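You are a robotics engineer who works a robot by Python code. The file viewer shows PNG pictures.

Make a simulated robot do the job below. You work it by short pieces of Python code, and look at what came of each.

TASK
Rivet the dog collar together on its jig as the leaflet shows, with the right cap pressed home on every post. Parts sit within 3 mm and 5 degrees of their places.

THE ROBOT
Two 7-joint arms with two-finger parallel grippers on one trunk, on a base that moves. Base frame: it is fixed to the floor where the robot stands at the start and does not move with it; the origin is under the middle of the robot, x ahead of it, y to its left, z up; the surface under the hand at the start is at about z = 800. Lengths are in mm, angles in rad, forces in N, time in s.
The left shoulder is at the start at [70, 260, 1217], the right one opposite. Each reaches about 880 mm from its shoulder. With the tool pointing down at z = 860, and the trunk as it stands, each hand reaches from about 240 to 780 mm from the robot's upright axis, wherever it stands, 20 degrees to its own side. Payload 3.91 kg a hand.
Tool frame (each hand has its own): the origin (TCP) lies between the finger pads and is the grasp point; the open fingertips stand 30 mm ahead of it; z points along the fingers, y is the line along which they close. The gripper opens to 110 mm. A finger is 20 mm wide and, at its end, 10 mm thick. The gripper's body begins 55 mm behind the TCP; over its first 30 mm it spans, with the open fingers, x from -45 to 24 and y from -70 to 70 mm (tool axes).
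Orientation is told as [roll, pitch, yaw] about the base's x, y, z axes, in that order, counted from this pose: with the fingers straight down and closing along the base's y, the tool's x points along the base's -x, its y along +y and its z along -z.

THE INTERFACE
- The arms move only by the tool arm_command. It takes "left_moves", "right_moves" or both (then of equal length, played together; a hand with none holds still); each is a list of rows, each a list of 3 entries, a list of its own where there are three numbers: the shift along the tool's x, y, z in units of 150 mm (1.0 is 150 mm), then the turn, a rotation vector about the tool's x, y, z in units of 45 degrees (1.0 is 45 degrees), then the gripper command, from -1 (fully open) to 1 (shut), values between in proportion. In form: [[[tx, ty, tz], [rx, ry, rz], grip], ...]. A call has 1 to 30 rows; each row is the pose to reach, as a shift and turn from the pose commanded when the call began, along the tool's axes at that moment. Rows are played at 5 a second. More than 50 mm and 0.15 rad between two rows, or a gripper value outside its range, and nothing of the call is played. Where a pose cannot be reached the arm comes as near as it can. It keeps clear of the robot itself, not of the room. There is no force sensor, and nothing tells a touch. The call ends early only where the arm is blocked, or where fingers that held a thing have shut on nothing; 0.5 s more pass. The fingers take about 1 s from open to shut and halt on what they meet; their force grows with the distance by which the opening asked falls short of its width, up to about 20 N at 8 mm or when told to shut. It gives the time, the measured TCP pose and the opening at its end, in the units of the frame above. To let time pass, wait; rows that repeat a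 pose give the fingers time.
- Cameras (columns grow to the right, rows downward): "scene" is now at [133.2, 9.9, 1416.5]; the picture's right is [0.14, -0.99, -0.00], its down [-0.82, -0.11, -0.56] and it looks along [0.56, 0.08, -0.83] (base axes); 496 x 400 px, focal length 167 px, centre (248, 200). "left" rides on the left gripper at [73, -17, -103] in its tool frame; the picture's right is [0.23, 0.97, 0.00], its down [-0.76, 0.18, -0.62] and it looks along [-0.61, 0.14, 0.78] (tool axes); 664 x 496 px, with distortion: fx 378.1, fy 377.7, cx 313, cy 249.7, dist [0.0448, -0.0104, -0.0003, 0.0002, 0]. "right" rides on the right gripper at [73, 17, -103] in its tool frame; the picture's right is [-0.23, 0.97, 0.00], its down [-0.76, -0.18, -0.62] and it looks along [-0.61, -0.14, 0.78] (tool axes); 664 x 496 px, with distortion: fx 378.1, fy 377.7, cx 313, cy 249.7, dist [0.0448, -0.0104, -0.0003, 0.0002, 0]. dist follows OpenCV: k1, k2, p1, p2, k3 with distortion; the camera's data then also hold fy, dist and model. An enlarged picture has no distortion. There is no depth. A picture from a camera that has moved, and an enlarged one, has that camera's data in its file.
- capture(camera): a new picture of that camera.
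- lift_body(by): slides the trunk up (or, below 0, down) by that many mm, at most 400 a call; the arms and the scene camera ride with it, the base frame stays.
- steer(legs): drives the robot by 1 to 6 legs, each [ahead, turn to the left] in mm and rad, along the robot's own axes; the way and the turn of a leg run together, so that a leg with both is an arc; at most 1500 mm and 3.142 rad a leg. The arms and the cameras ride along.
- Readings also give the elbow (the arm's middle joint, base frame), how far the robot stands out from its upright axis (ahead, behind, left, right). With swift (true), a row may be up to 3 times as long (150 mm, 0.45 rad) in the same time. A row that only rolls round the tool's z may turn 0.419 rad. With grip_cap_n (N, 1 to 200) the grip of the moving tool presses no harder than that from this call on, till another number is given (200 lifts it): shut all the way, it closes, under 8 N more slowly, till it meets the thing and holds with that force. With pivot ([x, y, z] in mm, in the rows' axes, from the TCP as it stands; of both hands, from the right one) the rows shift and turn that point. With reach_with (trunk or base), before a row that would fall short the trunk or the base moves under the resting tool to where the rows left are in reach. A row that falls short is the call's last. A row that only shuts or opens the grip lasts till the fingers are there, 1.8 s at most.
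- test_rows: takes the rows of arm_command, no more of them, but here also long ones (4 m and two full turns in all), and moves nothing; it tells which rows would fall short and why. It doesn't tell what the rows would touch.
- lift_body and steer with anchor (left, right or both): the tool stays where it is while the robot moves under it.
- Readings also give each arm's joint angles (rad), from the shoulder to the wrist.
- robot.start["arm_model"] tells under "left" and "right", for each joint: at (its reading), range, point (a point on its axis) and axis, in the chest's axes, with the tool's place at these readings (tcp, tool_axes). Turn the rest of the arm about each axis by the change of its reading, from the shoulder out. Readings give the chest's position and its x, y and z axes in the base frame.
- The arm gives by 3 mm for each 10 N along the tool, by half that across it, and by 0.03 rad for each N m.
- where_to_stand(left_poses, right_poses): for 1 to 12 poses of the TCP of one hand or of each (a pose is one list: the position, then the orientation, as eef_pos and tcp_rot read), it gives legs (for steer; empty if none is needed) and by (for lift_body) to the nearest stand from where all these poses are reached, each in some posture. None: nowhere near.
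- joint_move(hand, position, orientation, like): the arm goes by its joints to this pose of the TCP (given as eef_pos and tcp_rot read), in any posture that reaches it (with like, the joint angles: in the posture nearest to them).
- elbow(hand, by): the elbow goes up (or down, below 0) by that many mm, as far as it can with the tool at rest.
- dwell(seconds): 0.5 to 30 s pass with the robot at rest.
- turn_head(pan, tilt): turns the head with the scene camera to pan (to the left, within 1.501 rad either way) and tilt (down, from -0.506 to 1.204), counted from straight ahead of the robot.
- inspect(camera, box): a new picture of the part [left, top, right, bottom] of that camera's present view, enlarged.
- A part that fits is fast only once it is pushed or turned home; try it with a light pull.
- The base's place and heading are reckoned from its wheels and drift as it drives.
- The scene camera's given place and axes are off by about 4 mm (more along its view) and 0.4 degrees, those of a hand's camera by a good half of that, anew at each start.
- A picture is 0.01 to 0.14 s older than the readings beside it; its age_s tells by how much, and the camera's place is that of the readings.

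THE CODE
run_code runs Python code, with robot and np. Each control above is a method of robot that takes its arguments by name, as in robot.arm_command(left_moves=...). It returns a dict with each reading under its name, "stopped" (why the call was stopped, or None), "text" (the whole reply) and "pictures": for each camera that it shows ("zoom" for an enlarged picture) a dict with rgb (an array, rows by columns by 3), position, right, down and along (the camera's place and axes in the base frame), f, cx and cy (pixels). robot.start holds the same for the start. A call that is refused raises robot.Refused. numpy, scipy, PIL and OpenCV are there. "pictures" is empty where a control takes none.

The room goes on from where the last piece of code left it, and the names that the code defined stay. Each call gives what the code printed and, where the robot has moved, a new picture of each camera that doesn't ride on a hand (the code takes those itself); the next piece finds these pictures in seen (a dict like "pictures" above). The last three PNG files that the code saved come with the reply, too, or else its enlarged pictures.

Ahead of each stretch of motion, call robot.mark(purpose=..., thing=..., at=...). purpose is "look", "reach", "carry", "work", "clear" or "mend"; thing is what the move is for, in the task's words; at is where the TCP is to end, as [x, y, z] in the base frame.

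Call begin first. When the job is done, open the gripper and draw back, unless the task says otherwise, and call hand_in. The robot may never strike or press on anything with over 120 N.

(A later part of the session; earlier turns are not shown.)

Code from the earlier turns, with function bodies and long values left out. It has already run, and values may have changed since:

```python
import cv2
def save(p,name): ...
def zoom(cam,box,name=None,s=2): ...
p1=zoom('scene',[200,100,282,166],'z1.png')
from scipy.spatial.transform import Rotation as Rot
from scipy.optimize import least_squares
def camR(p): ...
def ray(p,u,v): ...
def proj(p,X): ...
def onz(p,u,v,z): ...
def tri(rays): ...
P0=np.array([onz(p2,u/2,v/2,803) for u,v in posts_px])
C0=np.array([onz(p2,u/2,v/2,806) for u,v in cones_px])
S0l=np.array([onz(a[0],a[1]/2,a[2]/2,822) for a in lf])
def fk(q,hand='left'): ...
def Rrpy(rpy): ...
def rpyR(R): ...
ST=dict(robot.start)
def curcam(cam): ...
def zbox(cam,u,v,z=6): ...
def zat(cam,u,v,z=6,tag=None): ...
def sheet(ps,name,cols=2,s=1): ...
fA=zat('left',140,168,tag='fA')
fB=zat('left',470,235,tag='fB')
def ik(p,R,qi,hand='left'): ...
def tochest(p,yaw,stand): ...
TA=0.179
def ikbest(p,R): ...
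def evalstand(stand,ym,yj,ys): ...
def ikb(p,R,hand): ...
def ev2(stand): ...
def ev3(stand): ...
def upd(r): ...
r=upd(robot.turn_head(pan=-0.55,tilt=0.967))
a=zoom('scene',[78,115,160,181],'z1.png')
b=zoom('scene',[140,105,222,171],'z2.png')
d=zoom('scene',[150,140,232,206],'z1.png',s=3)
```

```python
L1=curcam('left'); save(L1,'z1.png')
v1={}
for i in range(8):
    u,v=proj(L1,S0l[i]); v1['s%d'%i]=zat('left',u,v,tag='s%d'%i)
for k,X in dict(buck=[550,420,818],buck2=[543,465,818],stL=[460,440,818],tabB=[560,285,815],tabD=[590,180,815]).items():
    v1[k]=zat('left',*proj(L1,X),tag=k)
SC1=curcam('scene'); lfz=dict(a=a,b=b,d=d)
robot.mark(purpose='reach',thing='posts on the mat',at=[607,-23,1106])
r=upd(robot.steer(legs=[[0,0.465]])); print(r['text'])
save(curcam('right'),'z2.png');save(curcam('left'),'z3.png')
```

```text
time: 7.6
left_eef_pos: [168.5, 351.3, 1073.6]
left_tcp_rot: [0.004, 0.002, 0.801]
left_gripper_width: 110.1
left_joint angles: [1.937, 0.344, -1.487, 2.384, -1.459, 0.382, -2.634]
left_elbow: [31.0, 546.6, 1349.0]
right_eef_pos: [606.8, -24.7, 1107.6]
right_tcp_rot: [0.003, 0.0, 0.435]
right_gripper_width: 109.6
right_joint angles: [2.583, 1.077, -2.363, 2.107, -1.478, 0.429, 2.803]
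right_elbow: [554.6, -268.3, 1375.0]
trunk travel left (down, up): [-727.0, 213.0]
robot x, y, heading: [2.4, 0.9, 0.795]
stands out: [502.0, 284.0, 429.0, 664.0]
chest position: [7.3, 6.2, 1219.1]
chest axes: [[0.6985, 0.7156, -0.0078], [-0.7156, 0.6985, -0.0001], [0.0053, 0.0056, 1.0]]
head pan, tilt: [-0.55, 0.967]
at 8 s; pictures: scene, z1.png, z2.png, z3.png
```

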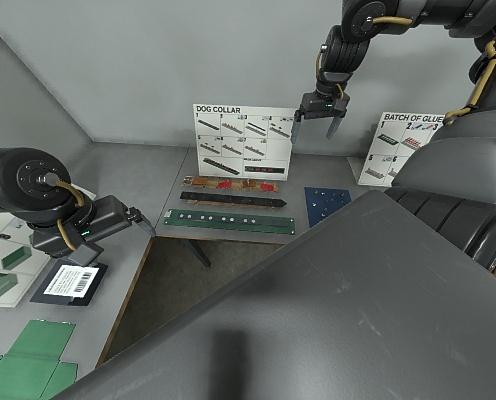

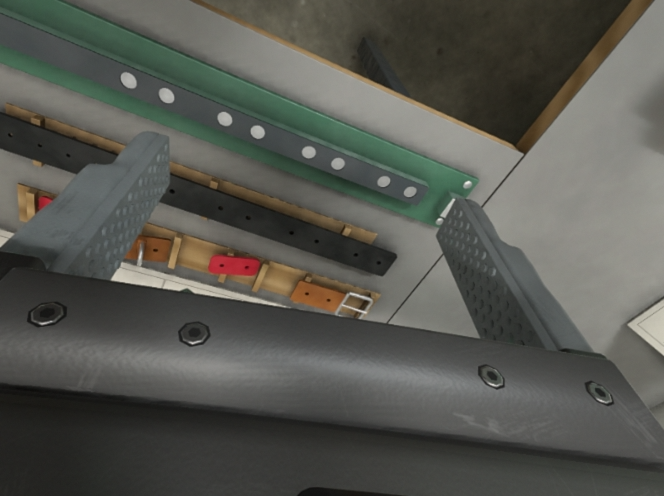

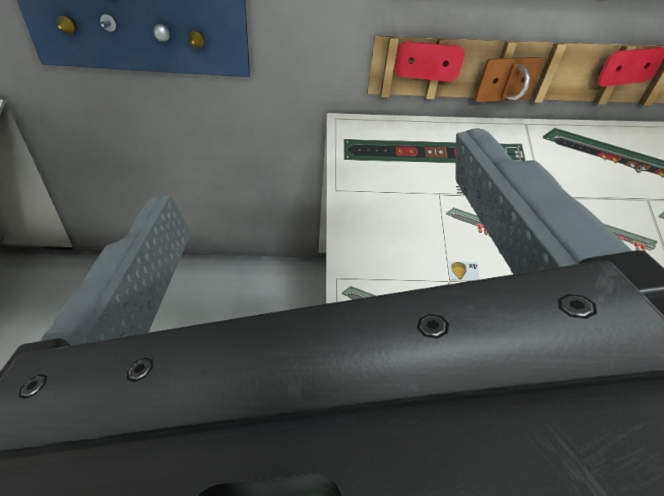

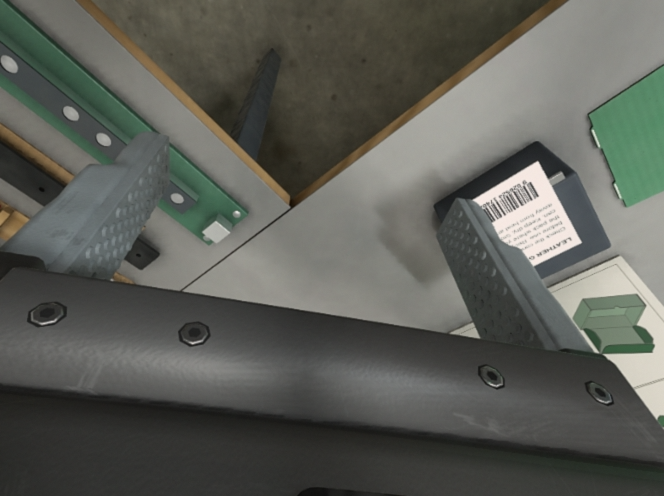

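```python
from scipy.ndimage import map_coordinates, gaussian_filter, gaussian_filter1d
ea=np.array([np.cos(TA),np.sin(TA),0]);eb=np.array([-np.sin(TA),np.cos(TA),0]);ez=np.array([0,0,1.])
def ab(X): X=np.asarray(X,float); return np.stack([X@ea,X@eb,X@ez],-1)
def zat(cam,u,v,z=6,tag=None):
    p=zoom(cam,zbox(cam,u,v,z)); p['cam']=cam;p['tag']=tag;p['t']=ST['time']
    p['tcp']=np.array(ST['right_eef_pos']);p['rot']=np.array(ST['right_tcp_rot']);p['w']=ST['right_gripper_width']
    return p
V=curcam('right')
g110=[zat('right',160,228),zat('right',482,163)]
w0={}
for k,X in dict(p0=P0[0],c0=C0[0],c1=C0[1],tabA=[592,98,812],tabD=[590,180,815],tabB=[557,286,812]).items():
    w0[k]=zat('right',*proj(V,X),tag=k)
sheet(g110,'z1.png'); sheet(list(w0.values()),'z2.png',cols=3,s=0.9)
Rt=Rrpy(ST['right_tcp_rot']); print(Rt.T@(V['position']-np.array(ST['right_eef_pos']))); print((Rt.T@camR(V)).T.round(4).tolist())
```

```text
[  72.68   18.31 -100.85]
[[-0.2272, 0.9738, 0.0017], [-0.7625, -0.1769, -0.6224], [-0.6057, -0.1428, 0.7827]]
at 8 s; pictures: z1.png, z2.png
```

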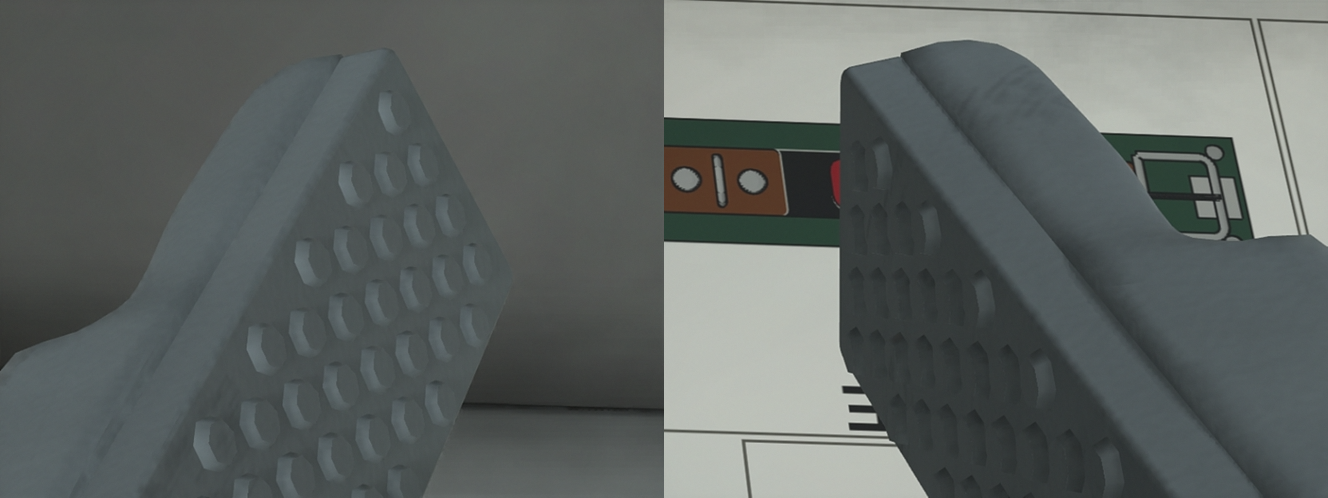

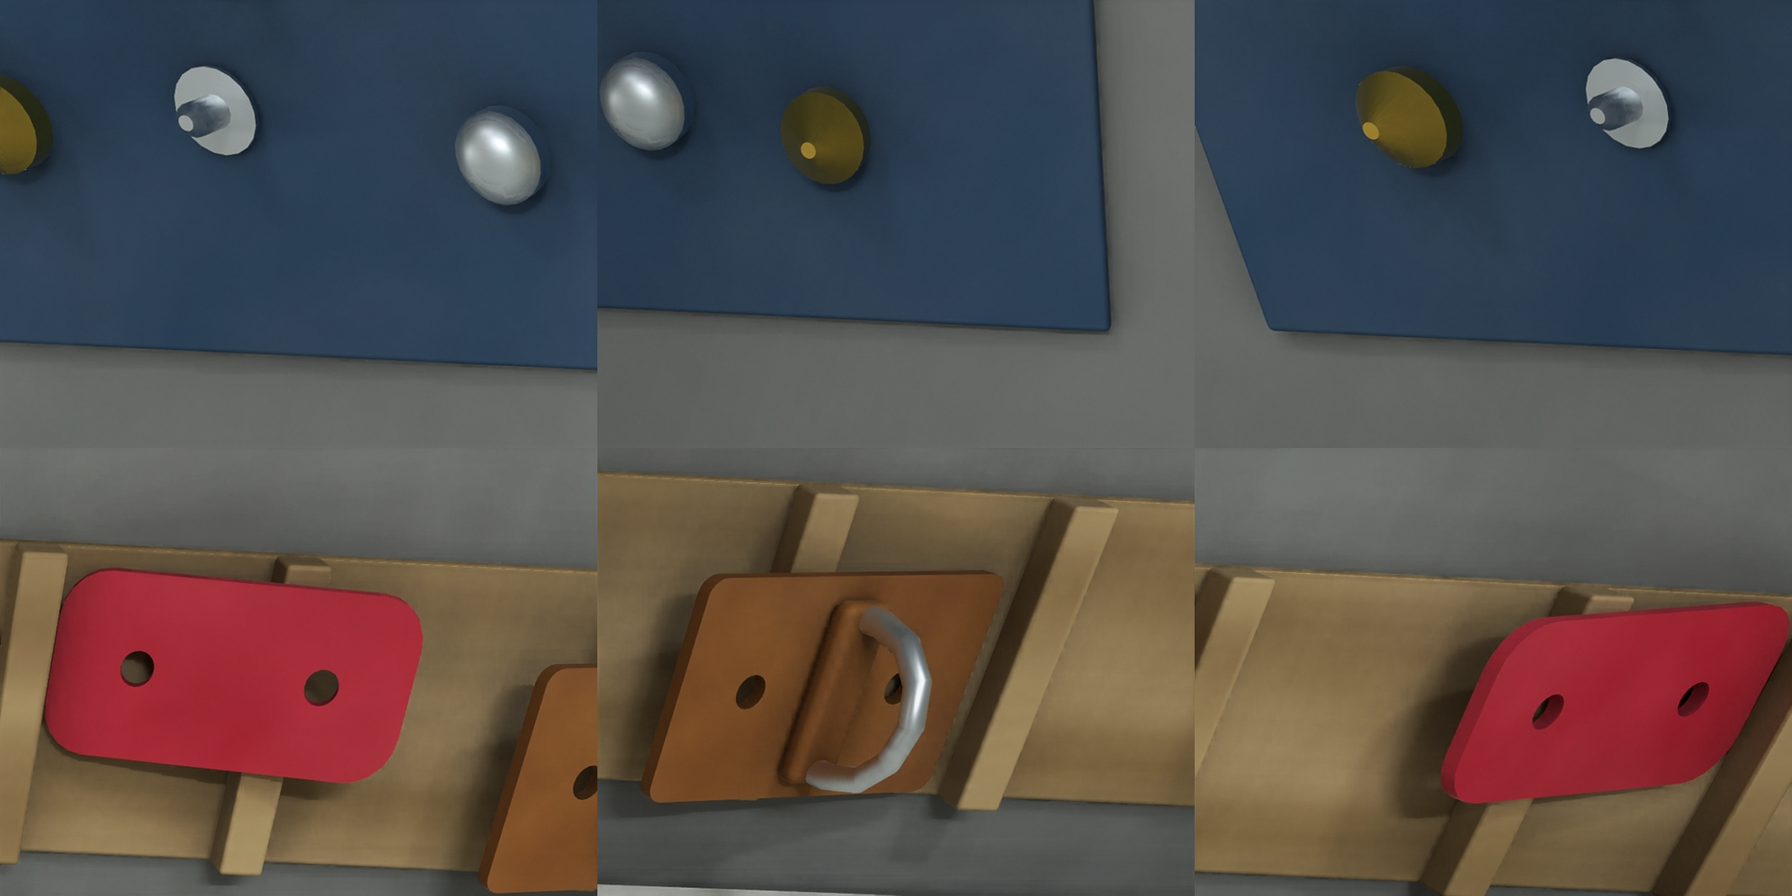

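```python
from scipy.spatial.transform import Slerp
def orth(M):
    U,_,Vt=np.linalg.svd(M); return U@Vt
def gcmd(w): return float(np.clip(1-2*w/110,-1,1))
def meas(): return np.array(ST['right_eef_pos'],float),Rrpy(ST['right_tcp_rot'])
GR=[-1.0]
def mkrows(poses,grips,base):
    p0,R0_=base
    return [[(R0_.T@(p-p0)/150).tolist(),(Rot.from_matrix(R0_.T@R).as_rotvec()/(np.pi/4)).tolist(),g] for (p,R),g in zip(poses,grips)]
def path(p0,R0_,wps,R1,vmax=42,wmax=0.13,blend=25,acc=12,vend=None,rspan=(0,1)):
    # smooth polyline with rounded corners, trapezoid speed (mm per row)
    P=[np.array(p0,float)]+[np.array(w,float) for w in wps]; pts=[P[0]]
    for i in range(1,len(P)-1):
        d0=P[i]-P[i-1];d1=P[i+1]-P[i];l0=np.linalg.norm(d0);l1=np.linalg.norm(d1)
        b0=min(blend,l0/2);b1=min(blend,l1/2);A=P[i]-d0/l0*b0;B=P[i]+d1/l1*b1
        for t in np.linspace(0,1,9): pts.append((1-t)**2*A+2*t*(1-t)*P[i]+t*t*B)
    pts.append(P[-1]);pts=np.array(pts);s=np.r_[0,np.cumsum(np.linalg.norm(np.diff(pts,axis=0),axis=1))];L=max(s[-1],1e-6)
    rv=Rot.from_matrix(R0_.T@R1).as_rotvec();ang=np.linalg.norm(rv)
    if ang>1e-6: vmax=min(vmax,max(L*(rspan[1]-rspan[0])*wmax/ang,1e-3))
    ss=np.linspace(0,L,400);sm=(ss[1:]+ss[:-1])/2
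    v=np.minimum(vmax,np.minimum(np.sqrt(2*acc*sm),np.sqrt(2*(vend or acc)*(L-sm))))
    t=np.r_[0,np.cumsum(np.diff(ss)/v)];n=max(int(np.ceil(t[-1])),1)
    si=np.interp(np.linspace(0,t[-1],n+1)[1:],t,ss)
    fr=np.clip((si/L-rspan[0])/(rspan[1]-rspan[0]),0,1)
    return [(np.array([np.interp(x,s,pts[:,k]) for k in range(3)]),R0_@Rot.from_rotvec(rv*f).as_matrix()) for x,f in zip(si,fr)]
YAW=TA+np.pi/2; RW=Rrpy([0,0,YAW])
base=meas()
tgt=np.r_[P0[1][:2],960]-eb*25
ps=path(*base,[tgt],RW); rows=mkrows(ps,list(np.linspace(-1,gcmd(60),len(ps))),base); print(len(rows))
t=robot.test_rows(right_moves=rows); print(t['text'])
V0=curcam('right');print(V0['position'],V['position'])
```

```text
12
right hand would fall short: row 4, 5, 6, 7, 8, 9, 10, 11, 12 (row 4: joint 3, 5 at its end (1 is at the shoulder); short by 9.0 mm and 0.052 rad; another posture of the arm reaches the last pose; with reach_with the robot looks for a place from which the rows are in reach)
[ 533.3  -39.  1208.5] [ 533.3  -39.  1208.5]
at 8 s; pictures: scene
```

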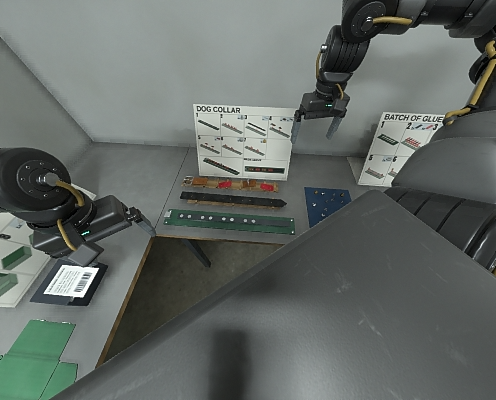

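```python
for wps in [[[600,-60,960],np.r_[tgt[:2],940]],[[600,-60,940],np.r_[tgt[:2],910]]]:
    ps=path(*base,wps,RW,blend=80); rows=mkrows(ps,[0]*len(ps),base); print(len(rows),robot.test_rows(right_moves=rows)['text'])
def trip(i,j):
    return [np.r_[P0[i][:2],870],np.r_[P0[i][:2],836],np.r_[P0[i][:2],870],np.array([500,-30,885]),np.r_[S0l[j][:2],885],np.r_[S0l[j][:2],855],np.r_[S0l[j][:2],885],np.array([500,-30,885])]
for i,j,k in [(1,0,5),(5,3,7),(7,7,6),(6,5,2)]:
    pts=[np.array([600,-60,940])]+trip(i,j)+trip(k,j)
    print(i,j,k,robot.test_rows(right_moves=mkrows([(p,RW) for p in pts],[0]*len(pts),base))['text'])
```

```text
13 right hand would fall short: row 9, 10, 11, 12, 13 (row 9: joint 3, 5 at its end (1 is at the shoulder); short by 7.0 mm and 0.017 rad; another posture of the arm reaches the last pose; with reach_with the robot looks for a place from which the rows are in reach)
13 right hand would fall short: row 10 (row 10: joint 3, 5 at its end (1 is at the shoulder); short by 10.0 mm and 0.035 rad; another posture of the arm reaches the last pose; with reach_with the robot looks for a place from which the rows are in reach)
1 0 5 every row is in reach
5 3 7 every row is in reach
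7 7 6 every row is in reach
6 5 2 every row is in reach
at 8 s; pictures: scene
```

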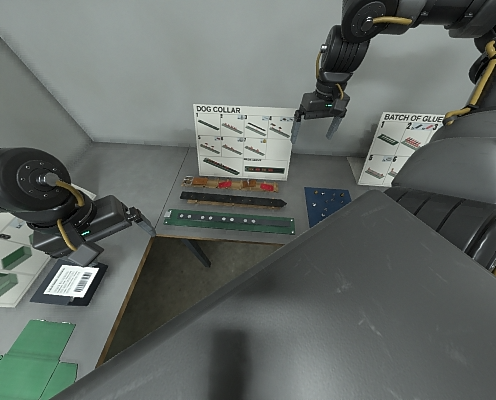

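```python
def chest(): return np.array(ST['chest position']),orth(np.array(ST['chest axes']).T)
def ikw(p,R,qi):
    c,C=chest(); return ik(C.T@(p-c),C.T@R,qi,'right')
def fkw(q):
    c,C=chest();a,B,pts=fk(q,'right');return c+C@a,C@B,c+pts@C.T
qn=np.array(ST['right_joint angles']); print(fkw(qn)[0])
tgt=np.r_[P0[1][:2],950]-eb*15
for qi in [[1.0,1.5,-1.4,1.9,-1.1,0,1.0],[1.6,1.5,-1.8,1.9,-1.3,0,1.0]]:
    q,e=ikw(tgt,RW,np.array(qi));print(q,e,fkw(q)[2][3])
for t in np.linspace(0,1,7):
    a,B,_=fkw(qn+(q-qn)*t);print(ab(a),rpyR(B))
```

```text
[ 601.15  -31.   1109.  ]
[ 0.29  1.85 -0.63  2.07 -1.16  0.08  1.01] 0.02606404006098608 [ 499.2  -390.36 1307.42]
[ 0.28  1.85 -0.63  2.07 -1.16  0.08  1.01] 0.01937150578296546 [ 499.24 -390.12 1307.99]
[ 586.03 -137.54 1109.  ] [ 0.   -0.01  0.44]
[ 570.81 -113.69 1039.25] [0.18 0.04 0.75]
[ 555.74 -120.05  984.27] [ 0.31 -0.01  0.95]
[ 547.28 -154.75  945.37] [ 0.35 -0.1   1.09]
[ 546.32 -210.52  925.7 ] [ 0.27 -0.16  1.24]
[ 553.68 -271.69  928.67] [ 0.12 -0.13  1.45]
[ 571.89 -315.92  950.  ] [0.   0.   1.75]
at 8 s; pictures: none, as the robot has not moved
```

```python
tgt=np.r_[P0[0][:2],905]
for wps in [[[610,-70,930],tgt],[[615,-90,950],tgt]]:
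    ps=path(*base,wps,RW,blend=80); rows=mkrows(ps,[0]*len(ps),base); print(len(rows),robot.test_rows(right_moves=rows)['text'])
print(ab(np.array([p for p,_ in ps])))
# leaflet corners
SC=curcam('scene')
print(ab(tri([ray(SC,295,108),ray(lfz['b'],741/2,56/2),ray(p1,752/2,89/2)])[0]), ab(onz(V,327,113,800)), ab(tri([ray(V,440,196),ray(lfz['d'],750/3,497/3)])[0]))
```

```text
13 every row is in reach
13 every row is in reach
[[ 592.57 -134.87 1101.54]
 [ 592.21 -141.46 1085.73]
 [ 591.68 -151.34 1062.03]
 [ 591.13 -161.51 1037.66]
 [ 590.62 -172.03 1013.45]
 [ 590.34 -184.25  990.06]
 [ 590.49 -199.58  968.58]
 [ 591.08 -217.86  949.61]
 [ 592.24 -239.35  934.37]
 [ 593.92 -263.34  923.52]
 [ 595.66 -287.08  913.89]
 [ 596.81 -302.93  907.46]
 [ 597.26 -309.    905.  ]]
[ 806.12 -100.59 1075.21] [ 655.35 -114.24  800.  ] [707.68   0.89 888.01]
at 8 s; pictures: scene
```

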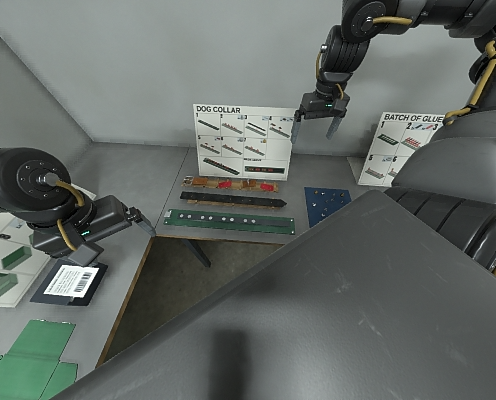

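```python
def play(poses,grips,base=None,**kw):
    base=base or meas()
    if np.isscalar(grips): grips=[grips]*len(poses)
    r=upd(robot.arm_command(right_moves=mkrows(poses,[float(g) for g in grips],base),**kw)); GR[0]=float(grips[-1])
    extra=[l for l in r['text'].split('\n') if not l.startswith(('time','left_','right_eef','right_tcp','right_gr','right_joint','right_elbow','trunk tr','robot x','stands','chest','head'))]
    print('t',ST['time'],'abz',ab(ST['right_eef_pos']),'err',ab(np.array(ST['right_eef_pos'])-poses[-1][0]),'rot',ST['right_tcp_rot'],'w',ST['right_gripper_width'],'q',np.array(ST['right_joint angles']),'ch',ST['chest position'],extra or '')
    return r
robot.mark(purpose='reach',thing='post',at=[*map(float,P0[0][:2]),836])
r=play(ps,np.linspace(-1,gcmd(60),len(ps)))
print(r['pictures'].keys())
V=curcam('right');save(V,'z1.png')
Rt=Rrpy(ST['right_tcp_rot']); print(Rt.T@(V['position']-np.array(ST['right_eef_pos']))); print((Rt.T@camR(V)).T.round(4).tolist())
```

```text
t 11.3 abz [ 598.23 -310.17  904.1 ] err [ 0.98 -1.17 -0.9 ] rot [0.005, 0.0, 1.747] w 60.4 q [ 1.98  1.66 -2.11  1.93 -1.46 -0.08  0.9 ] ch [6.9, 5.8, 1218.1] ["right joints allow a turn about the tool's z of: [2.094, -3.84]"]
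dict_keys([])
[  72.74   18.13 -101.31]
[[-0.228, 0.9737, 0.0015], [-0.7607, -0.1771, -0.6245], [-0.6077, -0.1435, 0.781]]
at 11 s; pictures: scene, z1.png
```

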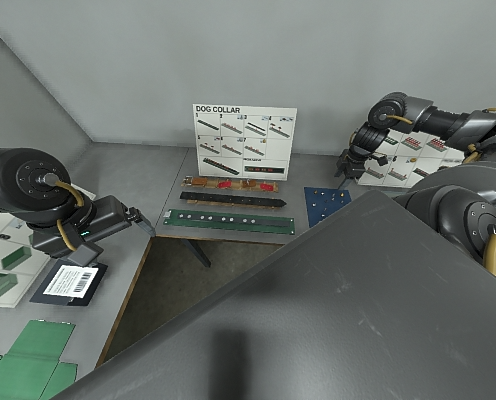

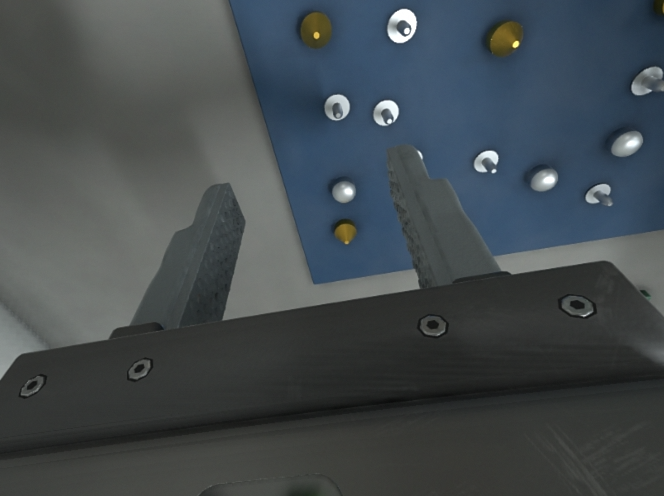

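```python
def ortho(p,C,half,res=0.04,ex=None,ey=None):
    ex=ea if ex is None else ex; ey=eb if ey is None else ey
    hx,hy=(half,half) if np.isscalar(half) else half
    gx=np.arange(-hx,hx+1e-6,res);gy=np.arange(-hy,hy+1e-6,res);X,Y=np.meshgrid(gx,gy)
    uv=proj(p,np.asarray(C,float)+X[...,None]*ex+Y[...,None]*ey).astype(np.float32)
    return cv2.remap(p['rgb'],uv[...,0],uv[...,1],cv2.INTER_LINEAR,borderMode=cv2.BORDER_REPLICATE),gx,gy
def chan(im,ch):
    im=im.astype(np.float32)
    if ch=='r': return im[...,0]
    if ch=='g': return im[...,1]
    if ch=='b': return im[...,2]
    if ch=='rb': return im[...,0]-im[...,2]
    return im.mean(-1)
def findcirc(p,C,r,search=4,sign=1,ch='r',arc=None,free=True,ex=None,ey=None,win=0.35):
    ex=ea if ex is None else ex; ey=eb if ey is None else ey
    C=np.array(C,float); th=np.linspace(0,2*np.pi,120,endpoint=False) if arc is None else np.radians(np.concatenate([np.arange(a_,b_,2.) for a_,b_ in np.reshape(arc,(-1,2))]))
    if search>0:
        res=0.08;im,gx,gy=ortho(p,C,r+search+1,res,ex,ey);g=gaussian_filter(chan(im,ch),1.5);dy,dx=np.gradient(g)
        m=np.hypot(dx,dy);k=np.minimum(m,2.5)/(m+1e-6);dx*=k;dy*=k
        n=int(r/res)+3;Kx=np.zeros((2*n+1,2*n+1),np.float32);Ky=Kx.copy()
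        for t in th:
            i,j=int(round(n+r/res*np.sin(t))),int(round(n+r/res*np.cos(t)));Kx[i,j]-=sign*np.cos(t);Ky[i,j]-=sign*np.sin(t)
        S=cv2.filter2D(dx,-1,Kx)+cv2.filter2D(dy,-1,Ky);S[np.hypot(*np.meshgrid(gx,gy))>search]=-1e9
        i,j=np.unravel_index(S.argmax(),S.shape);C=C+gx[j]*ex+gy[i]*ey
    G=gaussian_filter(chan(p['rgb'],ch),0.7);rr=r
    for it in range(2):
        ds=np.linspace(-win,win,71);dirs=np.cos(th)[:,None]*ex+np.sin(th)[:,None]*ey
        uv=proj(p,C+(rr+ds)[None,:,None]*dirs[:,None,:]);pr=map_coordinates(G,[uv[...,1],uv[...,0]],order=1,mode='nearest')
        gr=-sign*gaussian_filter1d(pr,5,axis=1,order=1);k=gr.argmax(1);st=gr.max(1)
        ok=(k>2)&(k<68)&(st>0.25*np.percentile(st,80))&(uv[:,35,0]>2)&(uv[:,35,1]>2)&(uv[:,35,0]<G.shape[1]-3)&(uv[:,35,1]<G.shape[0]-3)
        if ok.sum()<8: return None
        e=(rr+ds[k])[ok,None]*np.stack([np.cos(th),np.sin(th)],1)[ok]
        s=least_squares(lambda x:np.hypot(*(e-x[:2]).T)-(x[2] if free else r),[0,0,rr],loss='cauchy',f_scale=0.04)
        E=C+e[:,:1]*ex+e[:,1:]*ey;C=C+s.x[0]*ex+s.x[1]*ey;rr=s.x[2] if free else r
    inl=np.abs(s.fun)<0.1
    return dict(C=C,r=rr,q=inl.sum()/len(th),uv=proj(p,C),E=proj(p,E[inl]),p=p)
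def draw(p,fs,crop=None):
    im=p['rgb'].copy()
    for f in fs:
        if f is None: continue
        for u,v in f['E']: cv2.circle(im,(int(round(u)),int(round(v))),1,(255,0,0),-1)
        cv2.drawMarker(im,tuple(int(round(x)) for x in f['uv']),(0,255,0),cv2.MARKER_CROSS,8)
    return im
vw1={}
px=dict(p0=(337,107),p1=(386,112),p2=(402,25),p4=(486,161),p6=(598,195),c0=(346,234),c1=(316,31),c2=(507,39),d0=(343,191),d2=(543,179))
ims=[]
for k,(u,v) in px.items():
    p=zat('right',u,v,tag=k);vw1[k]=p;fs=[]
    if k[0]=='p':
        f=findcirc(p,onz(V,u,v,804),6.7);fs.append(f)
        best=max([findcirc(p,f['C']+ez*h,1.2,search=1.5) or dict(q=0) for h in (12,15,18)],key=lambda f:f['q']);fs.append(best)
        print(k,ab(f['C']),f['r'],f['q'],ab(best['C']),best['r'],best['q'])
    ims.append(draw(p,fs))
sheet(ims,'z1.png',cols=4,s=0.7)
g60=[zat('right',222,212),zat('right',410,178)];sheet(g60,'z2.png')
```

```text
p0 [ 582.78 -315.82  804.  ] 6.536921826402976 1.0 [ 582.75 -315.85  816.  ] 1.1441263225372467 1.0
p1 [ 558.35 -306.99  804.  ] 6.527385809953871 0.9916666666666667 [ 558.35 -307.03  816.  ] 1.14895284771361 1.0
p2 [ 546.98 -344.38  804.  ] 6.5300081722192305 1.0 [ 546.98 -344.39  816.  ] 1.1490705967706794 1.0
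p4 [ 506.04 -265.96  804.  ] 6.523827079333194 0.8666666666666667 [ 506.08 -266.05  816.  ] 1.1478181510083083 1.0
p6 [ 440.87 -228.19  804.  ] 6.515063336376033 0.875 [ 440.98 -228.32  816.  ] 1.1453590777314984 1.0
at 11 s; pictures: z1.png, z2.png
```

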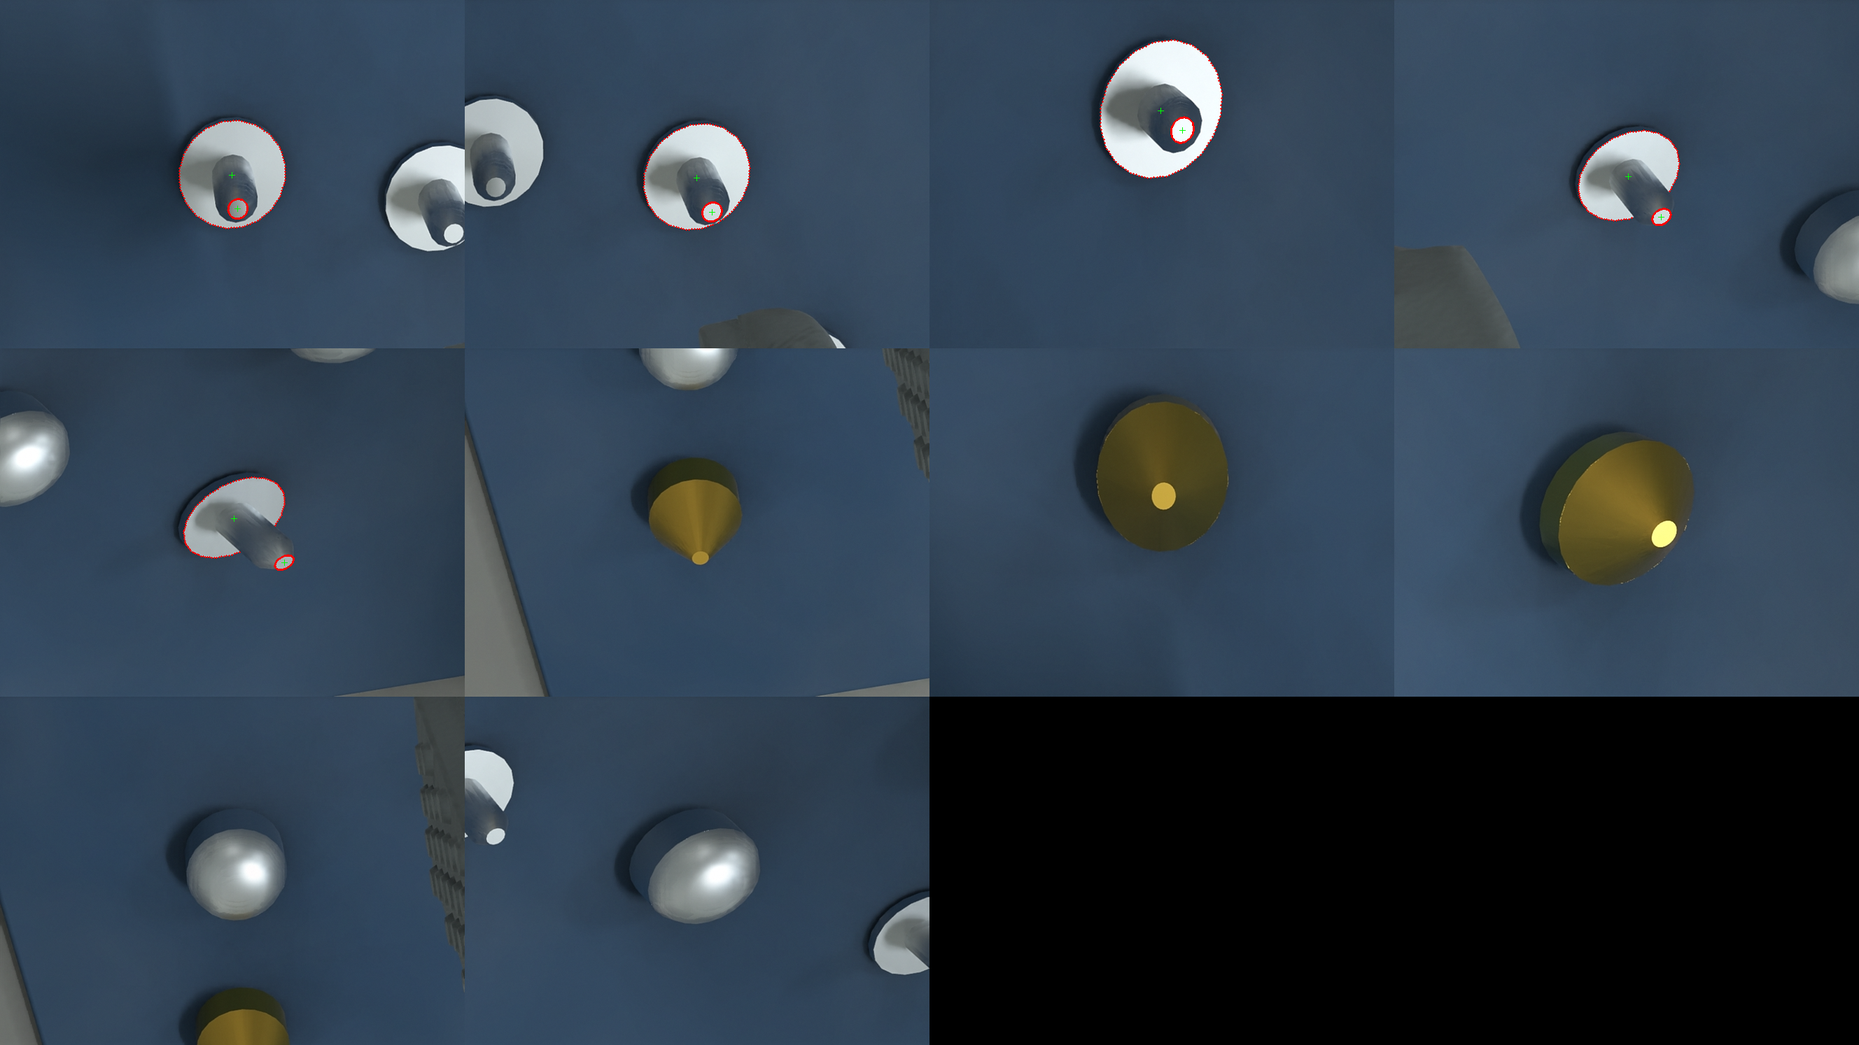

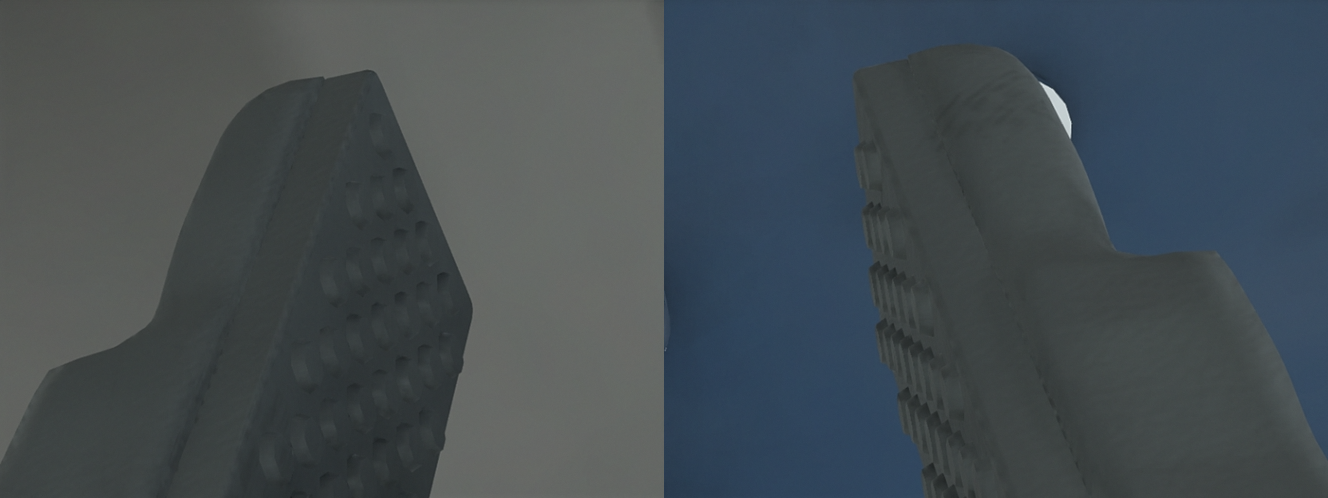

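```python
def fc(p,u,v,z,r,**k): return findcirc(p,onz(p,u,v,z),r,**k)
A=dict(p0=fc(w0['p0'],216/.9,110/.9,804,6.6),p0t=fc(w0['p0'],186/.9,123/.9,816,1.2,search=1),c0t=fc(w0['c0'],808/.9-664,150/.9,816,1.2,search=1),c1t=fc(w0['c1'],1370/.9-1328,131/.9,816,1.2,search=1))
B=dict(p0=findcirc(vw1['p0'],onz(V,337,107,804),6.6),p0t=fc(vw1['p0'],238/.7,209/.7,816,1.2,search=1),c0t=fc(vw1['c0'],700/.7-664,558/.7-498,816,1.2,search=1),c1t=fc(vw1['c1'],1163/.7-1328,496/.7-498,816,1.2,search=1))
for k in A:
    X,e=tri([ray(A[k]['p'],*A[k]['uv']),ray(B[k]['p'],*B[k]['uv'])]);print(k,ab(X),e,A[k]['r'],B[k]['r'])
# fingers in nominal tool frame
Rc=orth(np.array([[-0.2275,0.9738,0.0],[-0.7615,-0.178,-0.6233],[-0.607,-0.1418,0.782]]).T);tc=np.array([73,17,-103.])
def toolcam(p): 
    q=dict(p);q['position']=tc;q['right'],q['down'],q['along']=Rc.T;return q
def ftri(obs):
    rs=[]
    for p,u,v,s in obs:
        o,d=ray(toolcam(p),u,v);M=np.diag([1,s,1.]);rs.append((M@o-np.array([0,p['w']/2,0]),M@d))
    return tri(rs)
print('notch',ftri([(g110[0],342,54,-1),(g110[1],901-664,53,1),(g60[0],324,77,-1),(g60[1],908-664,56,1)]))
print('near corner',ftri([(g110[0],392,48,-1),(g110[1],842-664,68,1),(g60[0],374,70,-1),(g60[1],852-664,71,1)]))
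print('far corner',ftri([(g110[0],514,277,-1),(g110[1],839-664,345,1),(g60[0],474,305,-1)]))
```

```text
p0 [ 581.33 -316.74  805.87] [1.46, 1.46] 6.530940743539522 6.536739270041022
p0t [ 581.33 -316.71  817.63] [1.42, 1.42] 1.1487750205403062 1.1442307373785303
c0t [ 591.   -239.49  819.53] [1.43, 1.43] 1.2338248935177218 1.2460690861096444
c1t [ 584.05 -353.01  820.02] [1.42, 1.42] 1.238400651442613 1.2439720583298195
notch (array([12.39,  2.62, 25.75]), [0.14, 0.42, 0.37, 0.12])
near corner (array([12.13, -0.65, 25.82]), [0.09, 0.4, 0.42, 0.08])
far corner (array([-5.51, -1.23, 24.68]), [0.24, 0.34, 0.45])
at 11 s; pictures: none, as the robot has not moved
```

```python
def ftriL(obs):
    rs=[];Mi=np.diag([1,-1,1.])
    for p,u,v,s in obs:
        q=dict(p);q['position']=Mi@tc;q['right'],q['down'],q['along']=(-Mi@Rc[:,0],Mi@Rc[:,1],Mi@Rc[:,2])
        o,d=ray(q,u,v);M=np.diag([1,s,1.]);rs.append((M@o-np.array([0,p['w']/2,0]),M@d))
    return tri(rs)
print('L notch',ftriL([(fA,445,40,-1),(fB,968-664,33,1)]))
print('L near',ftriL([(fA,506,57,-1),(fB,918-664,23,1)]))
print('L far',ftriL([(fA,507,335,-1),(fB,793-664,251,1)]))
print('R near',ftri([(g110[0],392,48,-1),(g110[1],842-664,68,1)]),ftri([(g60[0],374,70,-1),(g60[1],852-664,71,1)]))
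print('R far',ftri([(g110[0],514,277,-1),(g110[1],839-664,345,1)]))
SC=curcam('scene');s=zat('scene',*proj(SC,ST['right_eef_pos']));im=s['rgb'].copy();pm,Rm=meas()
for x in(-10,10):
    for y in(-40,-30,30,40):
        cv2.circle(im,tuple(int(round(c)) for c in proj(s,pm+Rm@np.array([x,y,30]))),1,(255,0,0),-1)
sheet([im],'z1.png',cols=1,s=2)
```

```text
L notch (array([13.08,  1.05, 21.73]), [0.01, 0.01])
L near (array([12.86, -2.22, 21.9 ]), [0.07, 0.07])
L far (array([-5.48, -2.11, 22.36]), [0.06, 0.06])
R near (array([12.72, -1.41, 24.62]), [0.03, 0.03]) (array([12.78, -0.72, 24.41]), [0.03, 0.03])
R far (array([-5.16, -1.72, 24.06]), [0.17, 0.17])
at 11 s; pictures: z1.png
```

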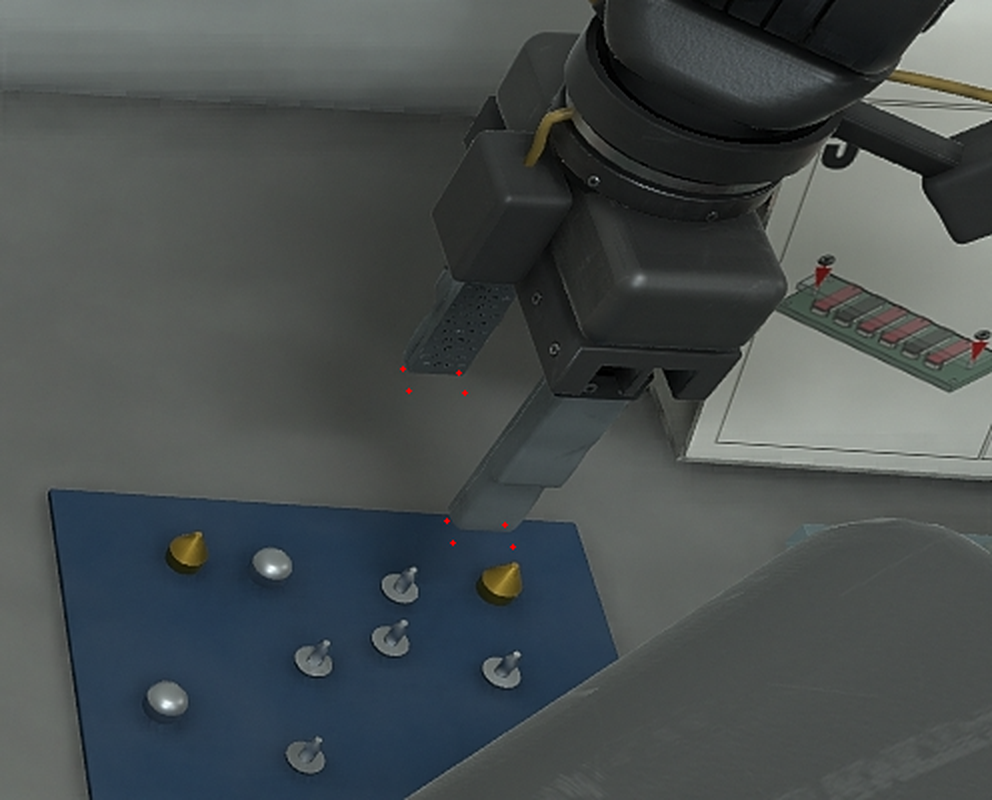

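```python
def W(a,b,z): return a*ea+b*eb+z*ez
VIEWS=[]  # dicts: given camera pose, readings, observations name -> normalised xy
def newview(p):
    v=dict(pos=np.array(p['position'],float),R=orth(camR(p)),tcp=p.get('tcp',np.array(ST['right_eef_pos'])),rot=p.get('rot',np.array(ST['right_tcp_rot'])),obs={},rad={},t=p.get('t',ST['time']));VIEWS.append(v);return v
def addobs(v,name,f):
    p=f['p'];v['obs'][name]=np.array([(f['uv'][0]-p['cx'])/p['f'],(f['uv'][1]-p['cy'])/p['f']]);v['rad'][name]=f['r']/(p['position'][2]-f['C'][2])
v=newview(w0['p0'])
for k in A: addobs(v,k,A[k])
v=newview(vw1['p0']);PT={}
for k,(u_,v_) in px.items():
    if k[0]=='p':
        f=findcirc(vw1[k],onz(V,u_,v_,804),6.53);addobs(v,k,f);PT[k]=f['C']
        f=findcirc(vw1[k],f['C']+ez*12,1.15,search=1);addobs(v,k+'t',f);PT[k+'t']=f['C']
for k,uv in dict(c0=(700/.7-664,558/.7-498),c1=(1163/.7-1328,496/.7-498),c2=(1664/.7-1992,534/.7-498)).items():
    f=fc(vw1[k],*uv,818,1.24,search=1);addobs(v,k+'t',f);PT[k+'t']=f['C'];print(k,ab(f['C']),f['q'])
base=meas();ps=path(*base,[PT['p0']+eb*4.5+ez*52],RW)
play(ps,np.linspace(gcmd(50),gcmd(20),len(ps)))
V=curcam('right');save(V,'z1.png')
Rt=Rrpy(ST['right_tcp_rot']); print(Rt.T@(V['position']-np.array(ST['right_eef_pos']))); print((Rt.T@camR(V)).T.round(4).tolist())
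```

```text
c0 [ 592.52 -237.99  818.  ] 1.0
c1 [ 585.5 -352.4  818. ] 1.0
c2 [ 501.8 -328.2  818. ] 1.0
t 12.7 abz [ 581.17 -311.25  853.8 ] err [-1.61  0.08 -2.2 ] rot [-0.002, 0.002, 1.757] w 19.7 q [ 1.87  1.65 -2.21  1.94 -1.25 -0.15  0.89] ch [6.9, 5.6, 1218.1] ["right joints allow a turn about the tool's z of: [2.094, -3.84]"]
[  72.76   17.63 -103.09]
[[-0.2288, 0.9735, 0.0002], [-0.762, -0.1789, -0.6225], [-0.6059, -0.1425, 0.7827]]
at 13 s; pictures: scene, z1.png
```

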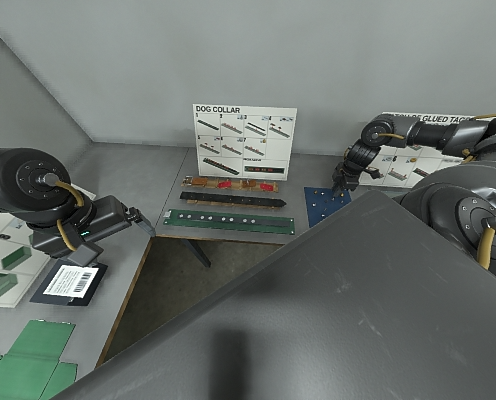

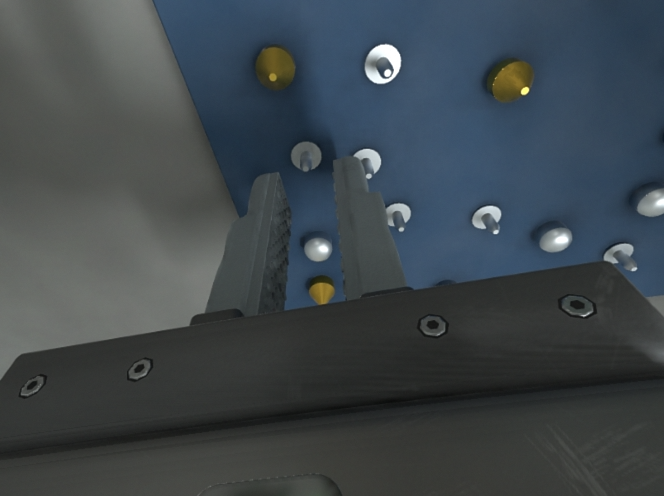

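```python
c1=(np.r_[P0[0][:2],905],RW)
CMD=[c1[0]+c1[1]@base[1].T@(ps[-1][0]-base[0]), c1[1]@base[1].T@RW]; print(ab(CMD[0]),rpyR(CMD[1]).round(4).tolist())
VIEWS[0]['cmd']=(VIEWS[0]['tcp'],Rrpy(VIEWS[0]['rot']));VIEWS[1]['cmd']=c1
PT['p3']=onz(V,398,215,804);PT['p3t']=PT['p3']+ez*12
v=newview(V);v['cmd']=tuple(CMD);vw2={};ims=[]
for k in ['p0','p1','p2','p3','p4','p6','c0','c1','c2']:
    p=zat('right',*proj(V,PT[k+'t']-ez*6));vw2[k]=p;fs=[]
    if k[0]=='p':
        f=findcirc(p,PT[k],6.53);addobs(v,k,f);fs.append(f)
    f=findcirc(p,PT[k+'t'],1.15 if k[0]=='p' else 1.24,search=2.5);addobs(v,k+'t',f);fs.append(f)
    print(k,[(ab(f['C']),round(f['r'],3),round(f['q'],2)) for f in fs]);ims.append(draw(p,fs))
g20=zat('right',308,185);sheet([g20],'z2.png',cols=1,s=2)
sheet(ims,'z1.png',cols=3,s=0.6)
def BAfree(views,names):
    n=len(views)
    def f(x):
        P=dict(zip(names,x[6*n:].reshape(-1,3)));res=[]
        for i,v in enumerate(views):
            d=x[6*i:6*i+6];R=Rot.from_rotvec(d[3:]).as_matrix()@v['R'];o=v['pos']+d[:3]
            for k,xy in v['obs'].items():
                if k in P: c=R.T@(P[k]-o);res+=list((c[:2]/c[2]-xy)*2270/0.3)
            res+=list(d[:3]/2)+list(d[3:]/0.005)
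        zs=[P[k][2] for k in names if k[0]=='p' and k[-1]!='t'];res+=list((np.array(zs)-np.mean(zs))/0.02)
        return np.array(res)
    s=least_squares(f,np.r_[np.zeros(6*n),np.ravel([PT[k] for k in names])],x_scale='jac');print('rms',np.sqrt(np.mean(s.fun**2)))
    for i,v in enumerate(views):
        d=s.x[6*i:6*i+6];R=Rot.from_rotvec(d[3:]).as_matrix()@v['R']@Rc.T;o=v['pos']+d[:3]-R@tc;Rg=v['R']@Rc.T
        print(i,'vis',ab(o),rpyR(R)*1000,'| cam',ab(v['pos']-Rg@tc),rpyR(Rg)*1000,'| read',ab(v['tcp']),v['rot']*1000,'| cmd',ab(v['cmd'][0]),rpyR(v['cmd'][1])*1000)
    for k,X in zip(names,s.x[6*n:].reshape(-1,3)): print(k,ab(X))
BAfree(VIEWS,[k for k in PT if not k.startswith('p3')])
```

```text
[ 582.05 -310.2   856.82] [-0.005, 0.0, 1.7526]
p0 [(array([ 582.63, -316.49,  804.  ]), np.float64(6.54), np.float64(0.89)), (array([ 582.58, -316.51,  816.  ]), np.float64(1.148), np.float64(0.92))]
p1 [(array([ 558.1 , -307.66,  804.  ]), np.float64(6.526), np.float64(0.56)), (array([ 558.08, -307.7 ,  816.  ]), np.float64(1.144), np.float64(1.0))]
p2 [(array([ 546.77, -345.11,  804.  ]), np.float64(6.538), np.float64(1.0)), (array([ 546.75, -345.11,  816.  ]), np.float64(1.147), np.float64(1.0))]
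p3 [(array([ 547.22, -277.66,  804.  ]), np.float64(6.519), np.float64(0.63)), (array([ 547.21, -277.73,  816.  ]), np.float64(1.144), np.float64(1.0))]
p4 [(array([ 505.74, -266.71,  804.  ]), np.float64(6.522), np.float64(0.87)), (array([ 505.78, -266.81,  816.  ]), np.float64(1.143), np.float64(1.0))]
p6 [(array([ 440.65, -229.15,  804.  ]), np.float64(6.498), np.float64(0.73)), (array([ 440.78, -229.32,  816.  ]), np.float64(1.144), np.float64(0.86))]
c0 [(array([ 593.07, -240.96,  818.  ]), np.float64(1.427), np.float64(0.47))]
c1 [(array([ 585.35, -353.1 ,  818.  ]), np.float64(1.23), np.float64(1.0))]
c2 [(array([ 501.47, -328.92,  818.  ]), np.float64(1.232), np.float64(1.0))]
rms 3.413211611477157
0 vis [ 595.04 -129.68 1103.68] [ 10.26  10.62 431.52] | cam [ 592.57 -131.16 1105.36] [  1.56   1.53 435.25] | read [ 592.71 -132.34 1107.6 ] [  3.   0. 435.] | cmd [ 592.71 -132.34 1107.6 ] [  3.   0. 435.]
1 vis [ 595.04 -309.19  903.56] [  24.16   -1.18 1751.15] | cam [ 597.32 -309.79  902.53] [   3.17   -1.13 1746.54] | read [ 598.23 -310.17  904.1 ] [   5.    0. 1747.] | cmd [ 597.26 -309.    905.  ] [   0.     0.  1749.8]
2 vis [ 576.21 -310.76  854.71] [  -0.05  -16.   1760.78] | cam [ 580.62 -311.14  853.81] [  -1.97    3.1  1755.74] | read [ 581.17 -311.25  853.8 ] [  -2.    2. 1757.] | cmd [ 582.05 -310.2   856.82] [  -5.      0.01 1752.59]
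p0 [ 578.45 -314.08  802.28]
p0t [ 578.57 -314.03  813.98]
p1 [ 553.48 -305.1   802.29]
p1t [ 553.49 -304.71  813.38]
p2 [ 542.15 -343.33  802.28]
p2t [ 541.79 -342.7   811.48]
p4 [ 499.61 -262.96  802.29]
p4t [ 499.47 -262.64  813.86]
p6 [ 431.9  -223.73  802.27]
p6t [ 430.82 -222.45  813.06]
c0t [ 588.57 -236.33  817.24]
c1t [ 581.6  -351.17  814.83]
c2t [ 493.89 -325.39  811.9 ]
at 13 s; pictures: z2.png, z1.png
```

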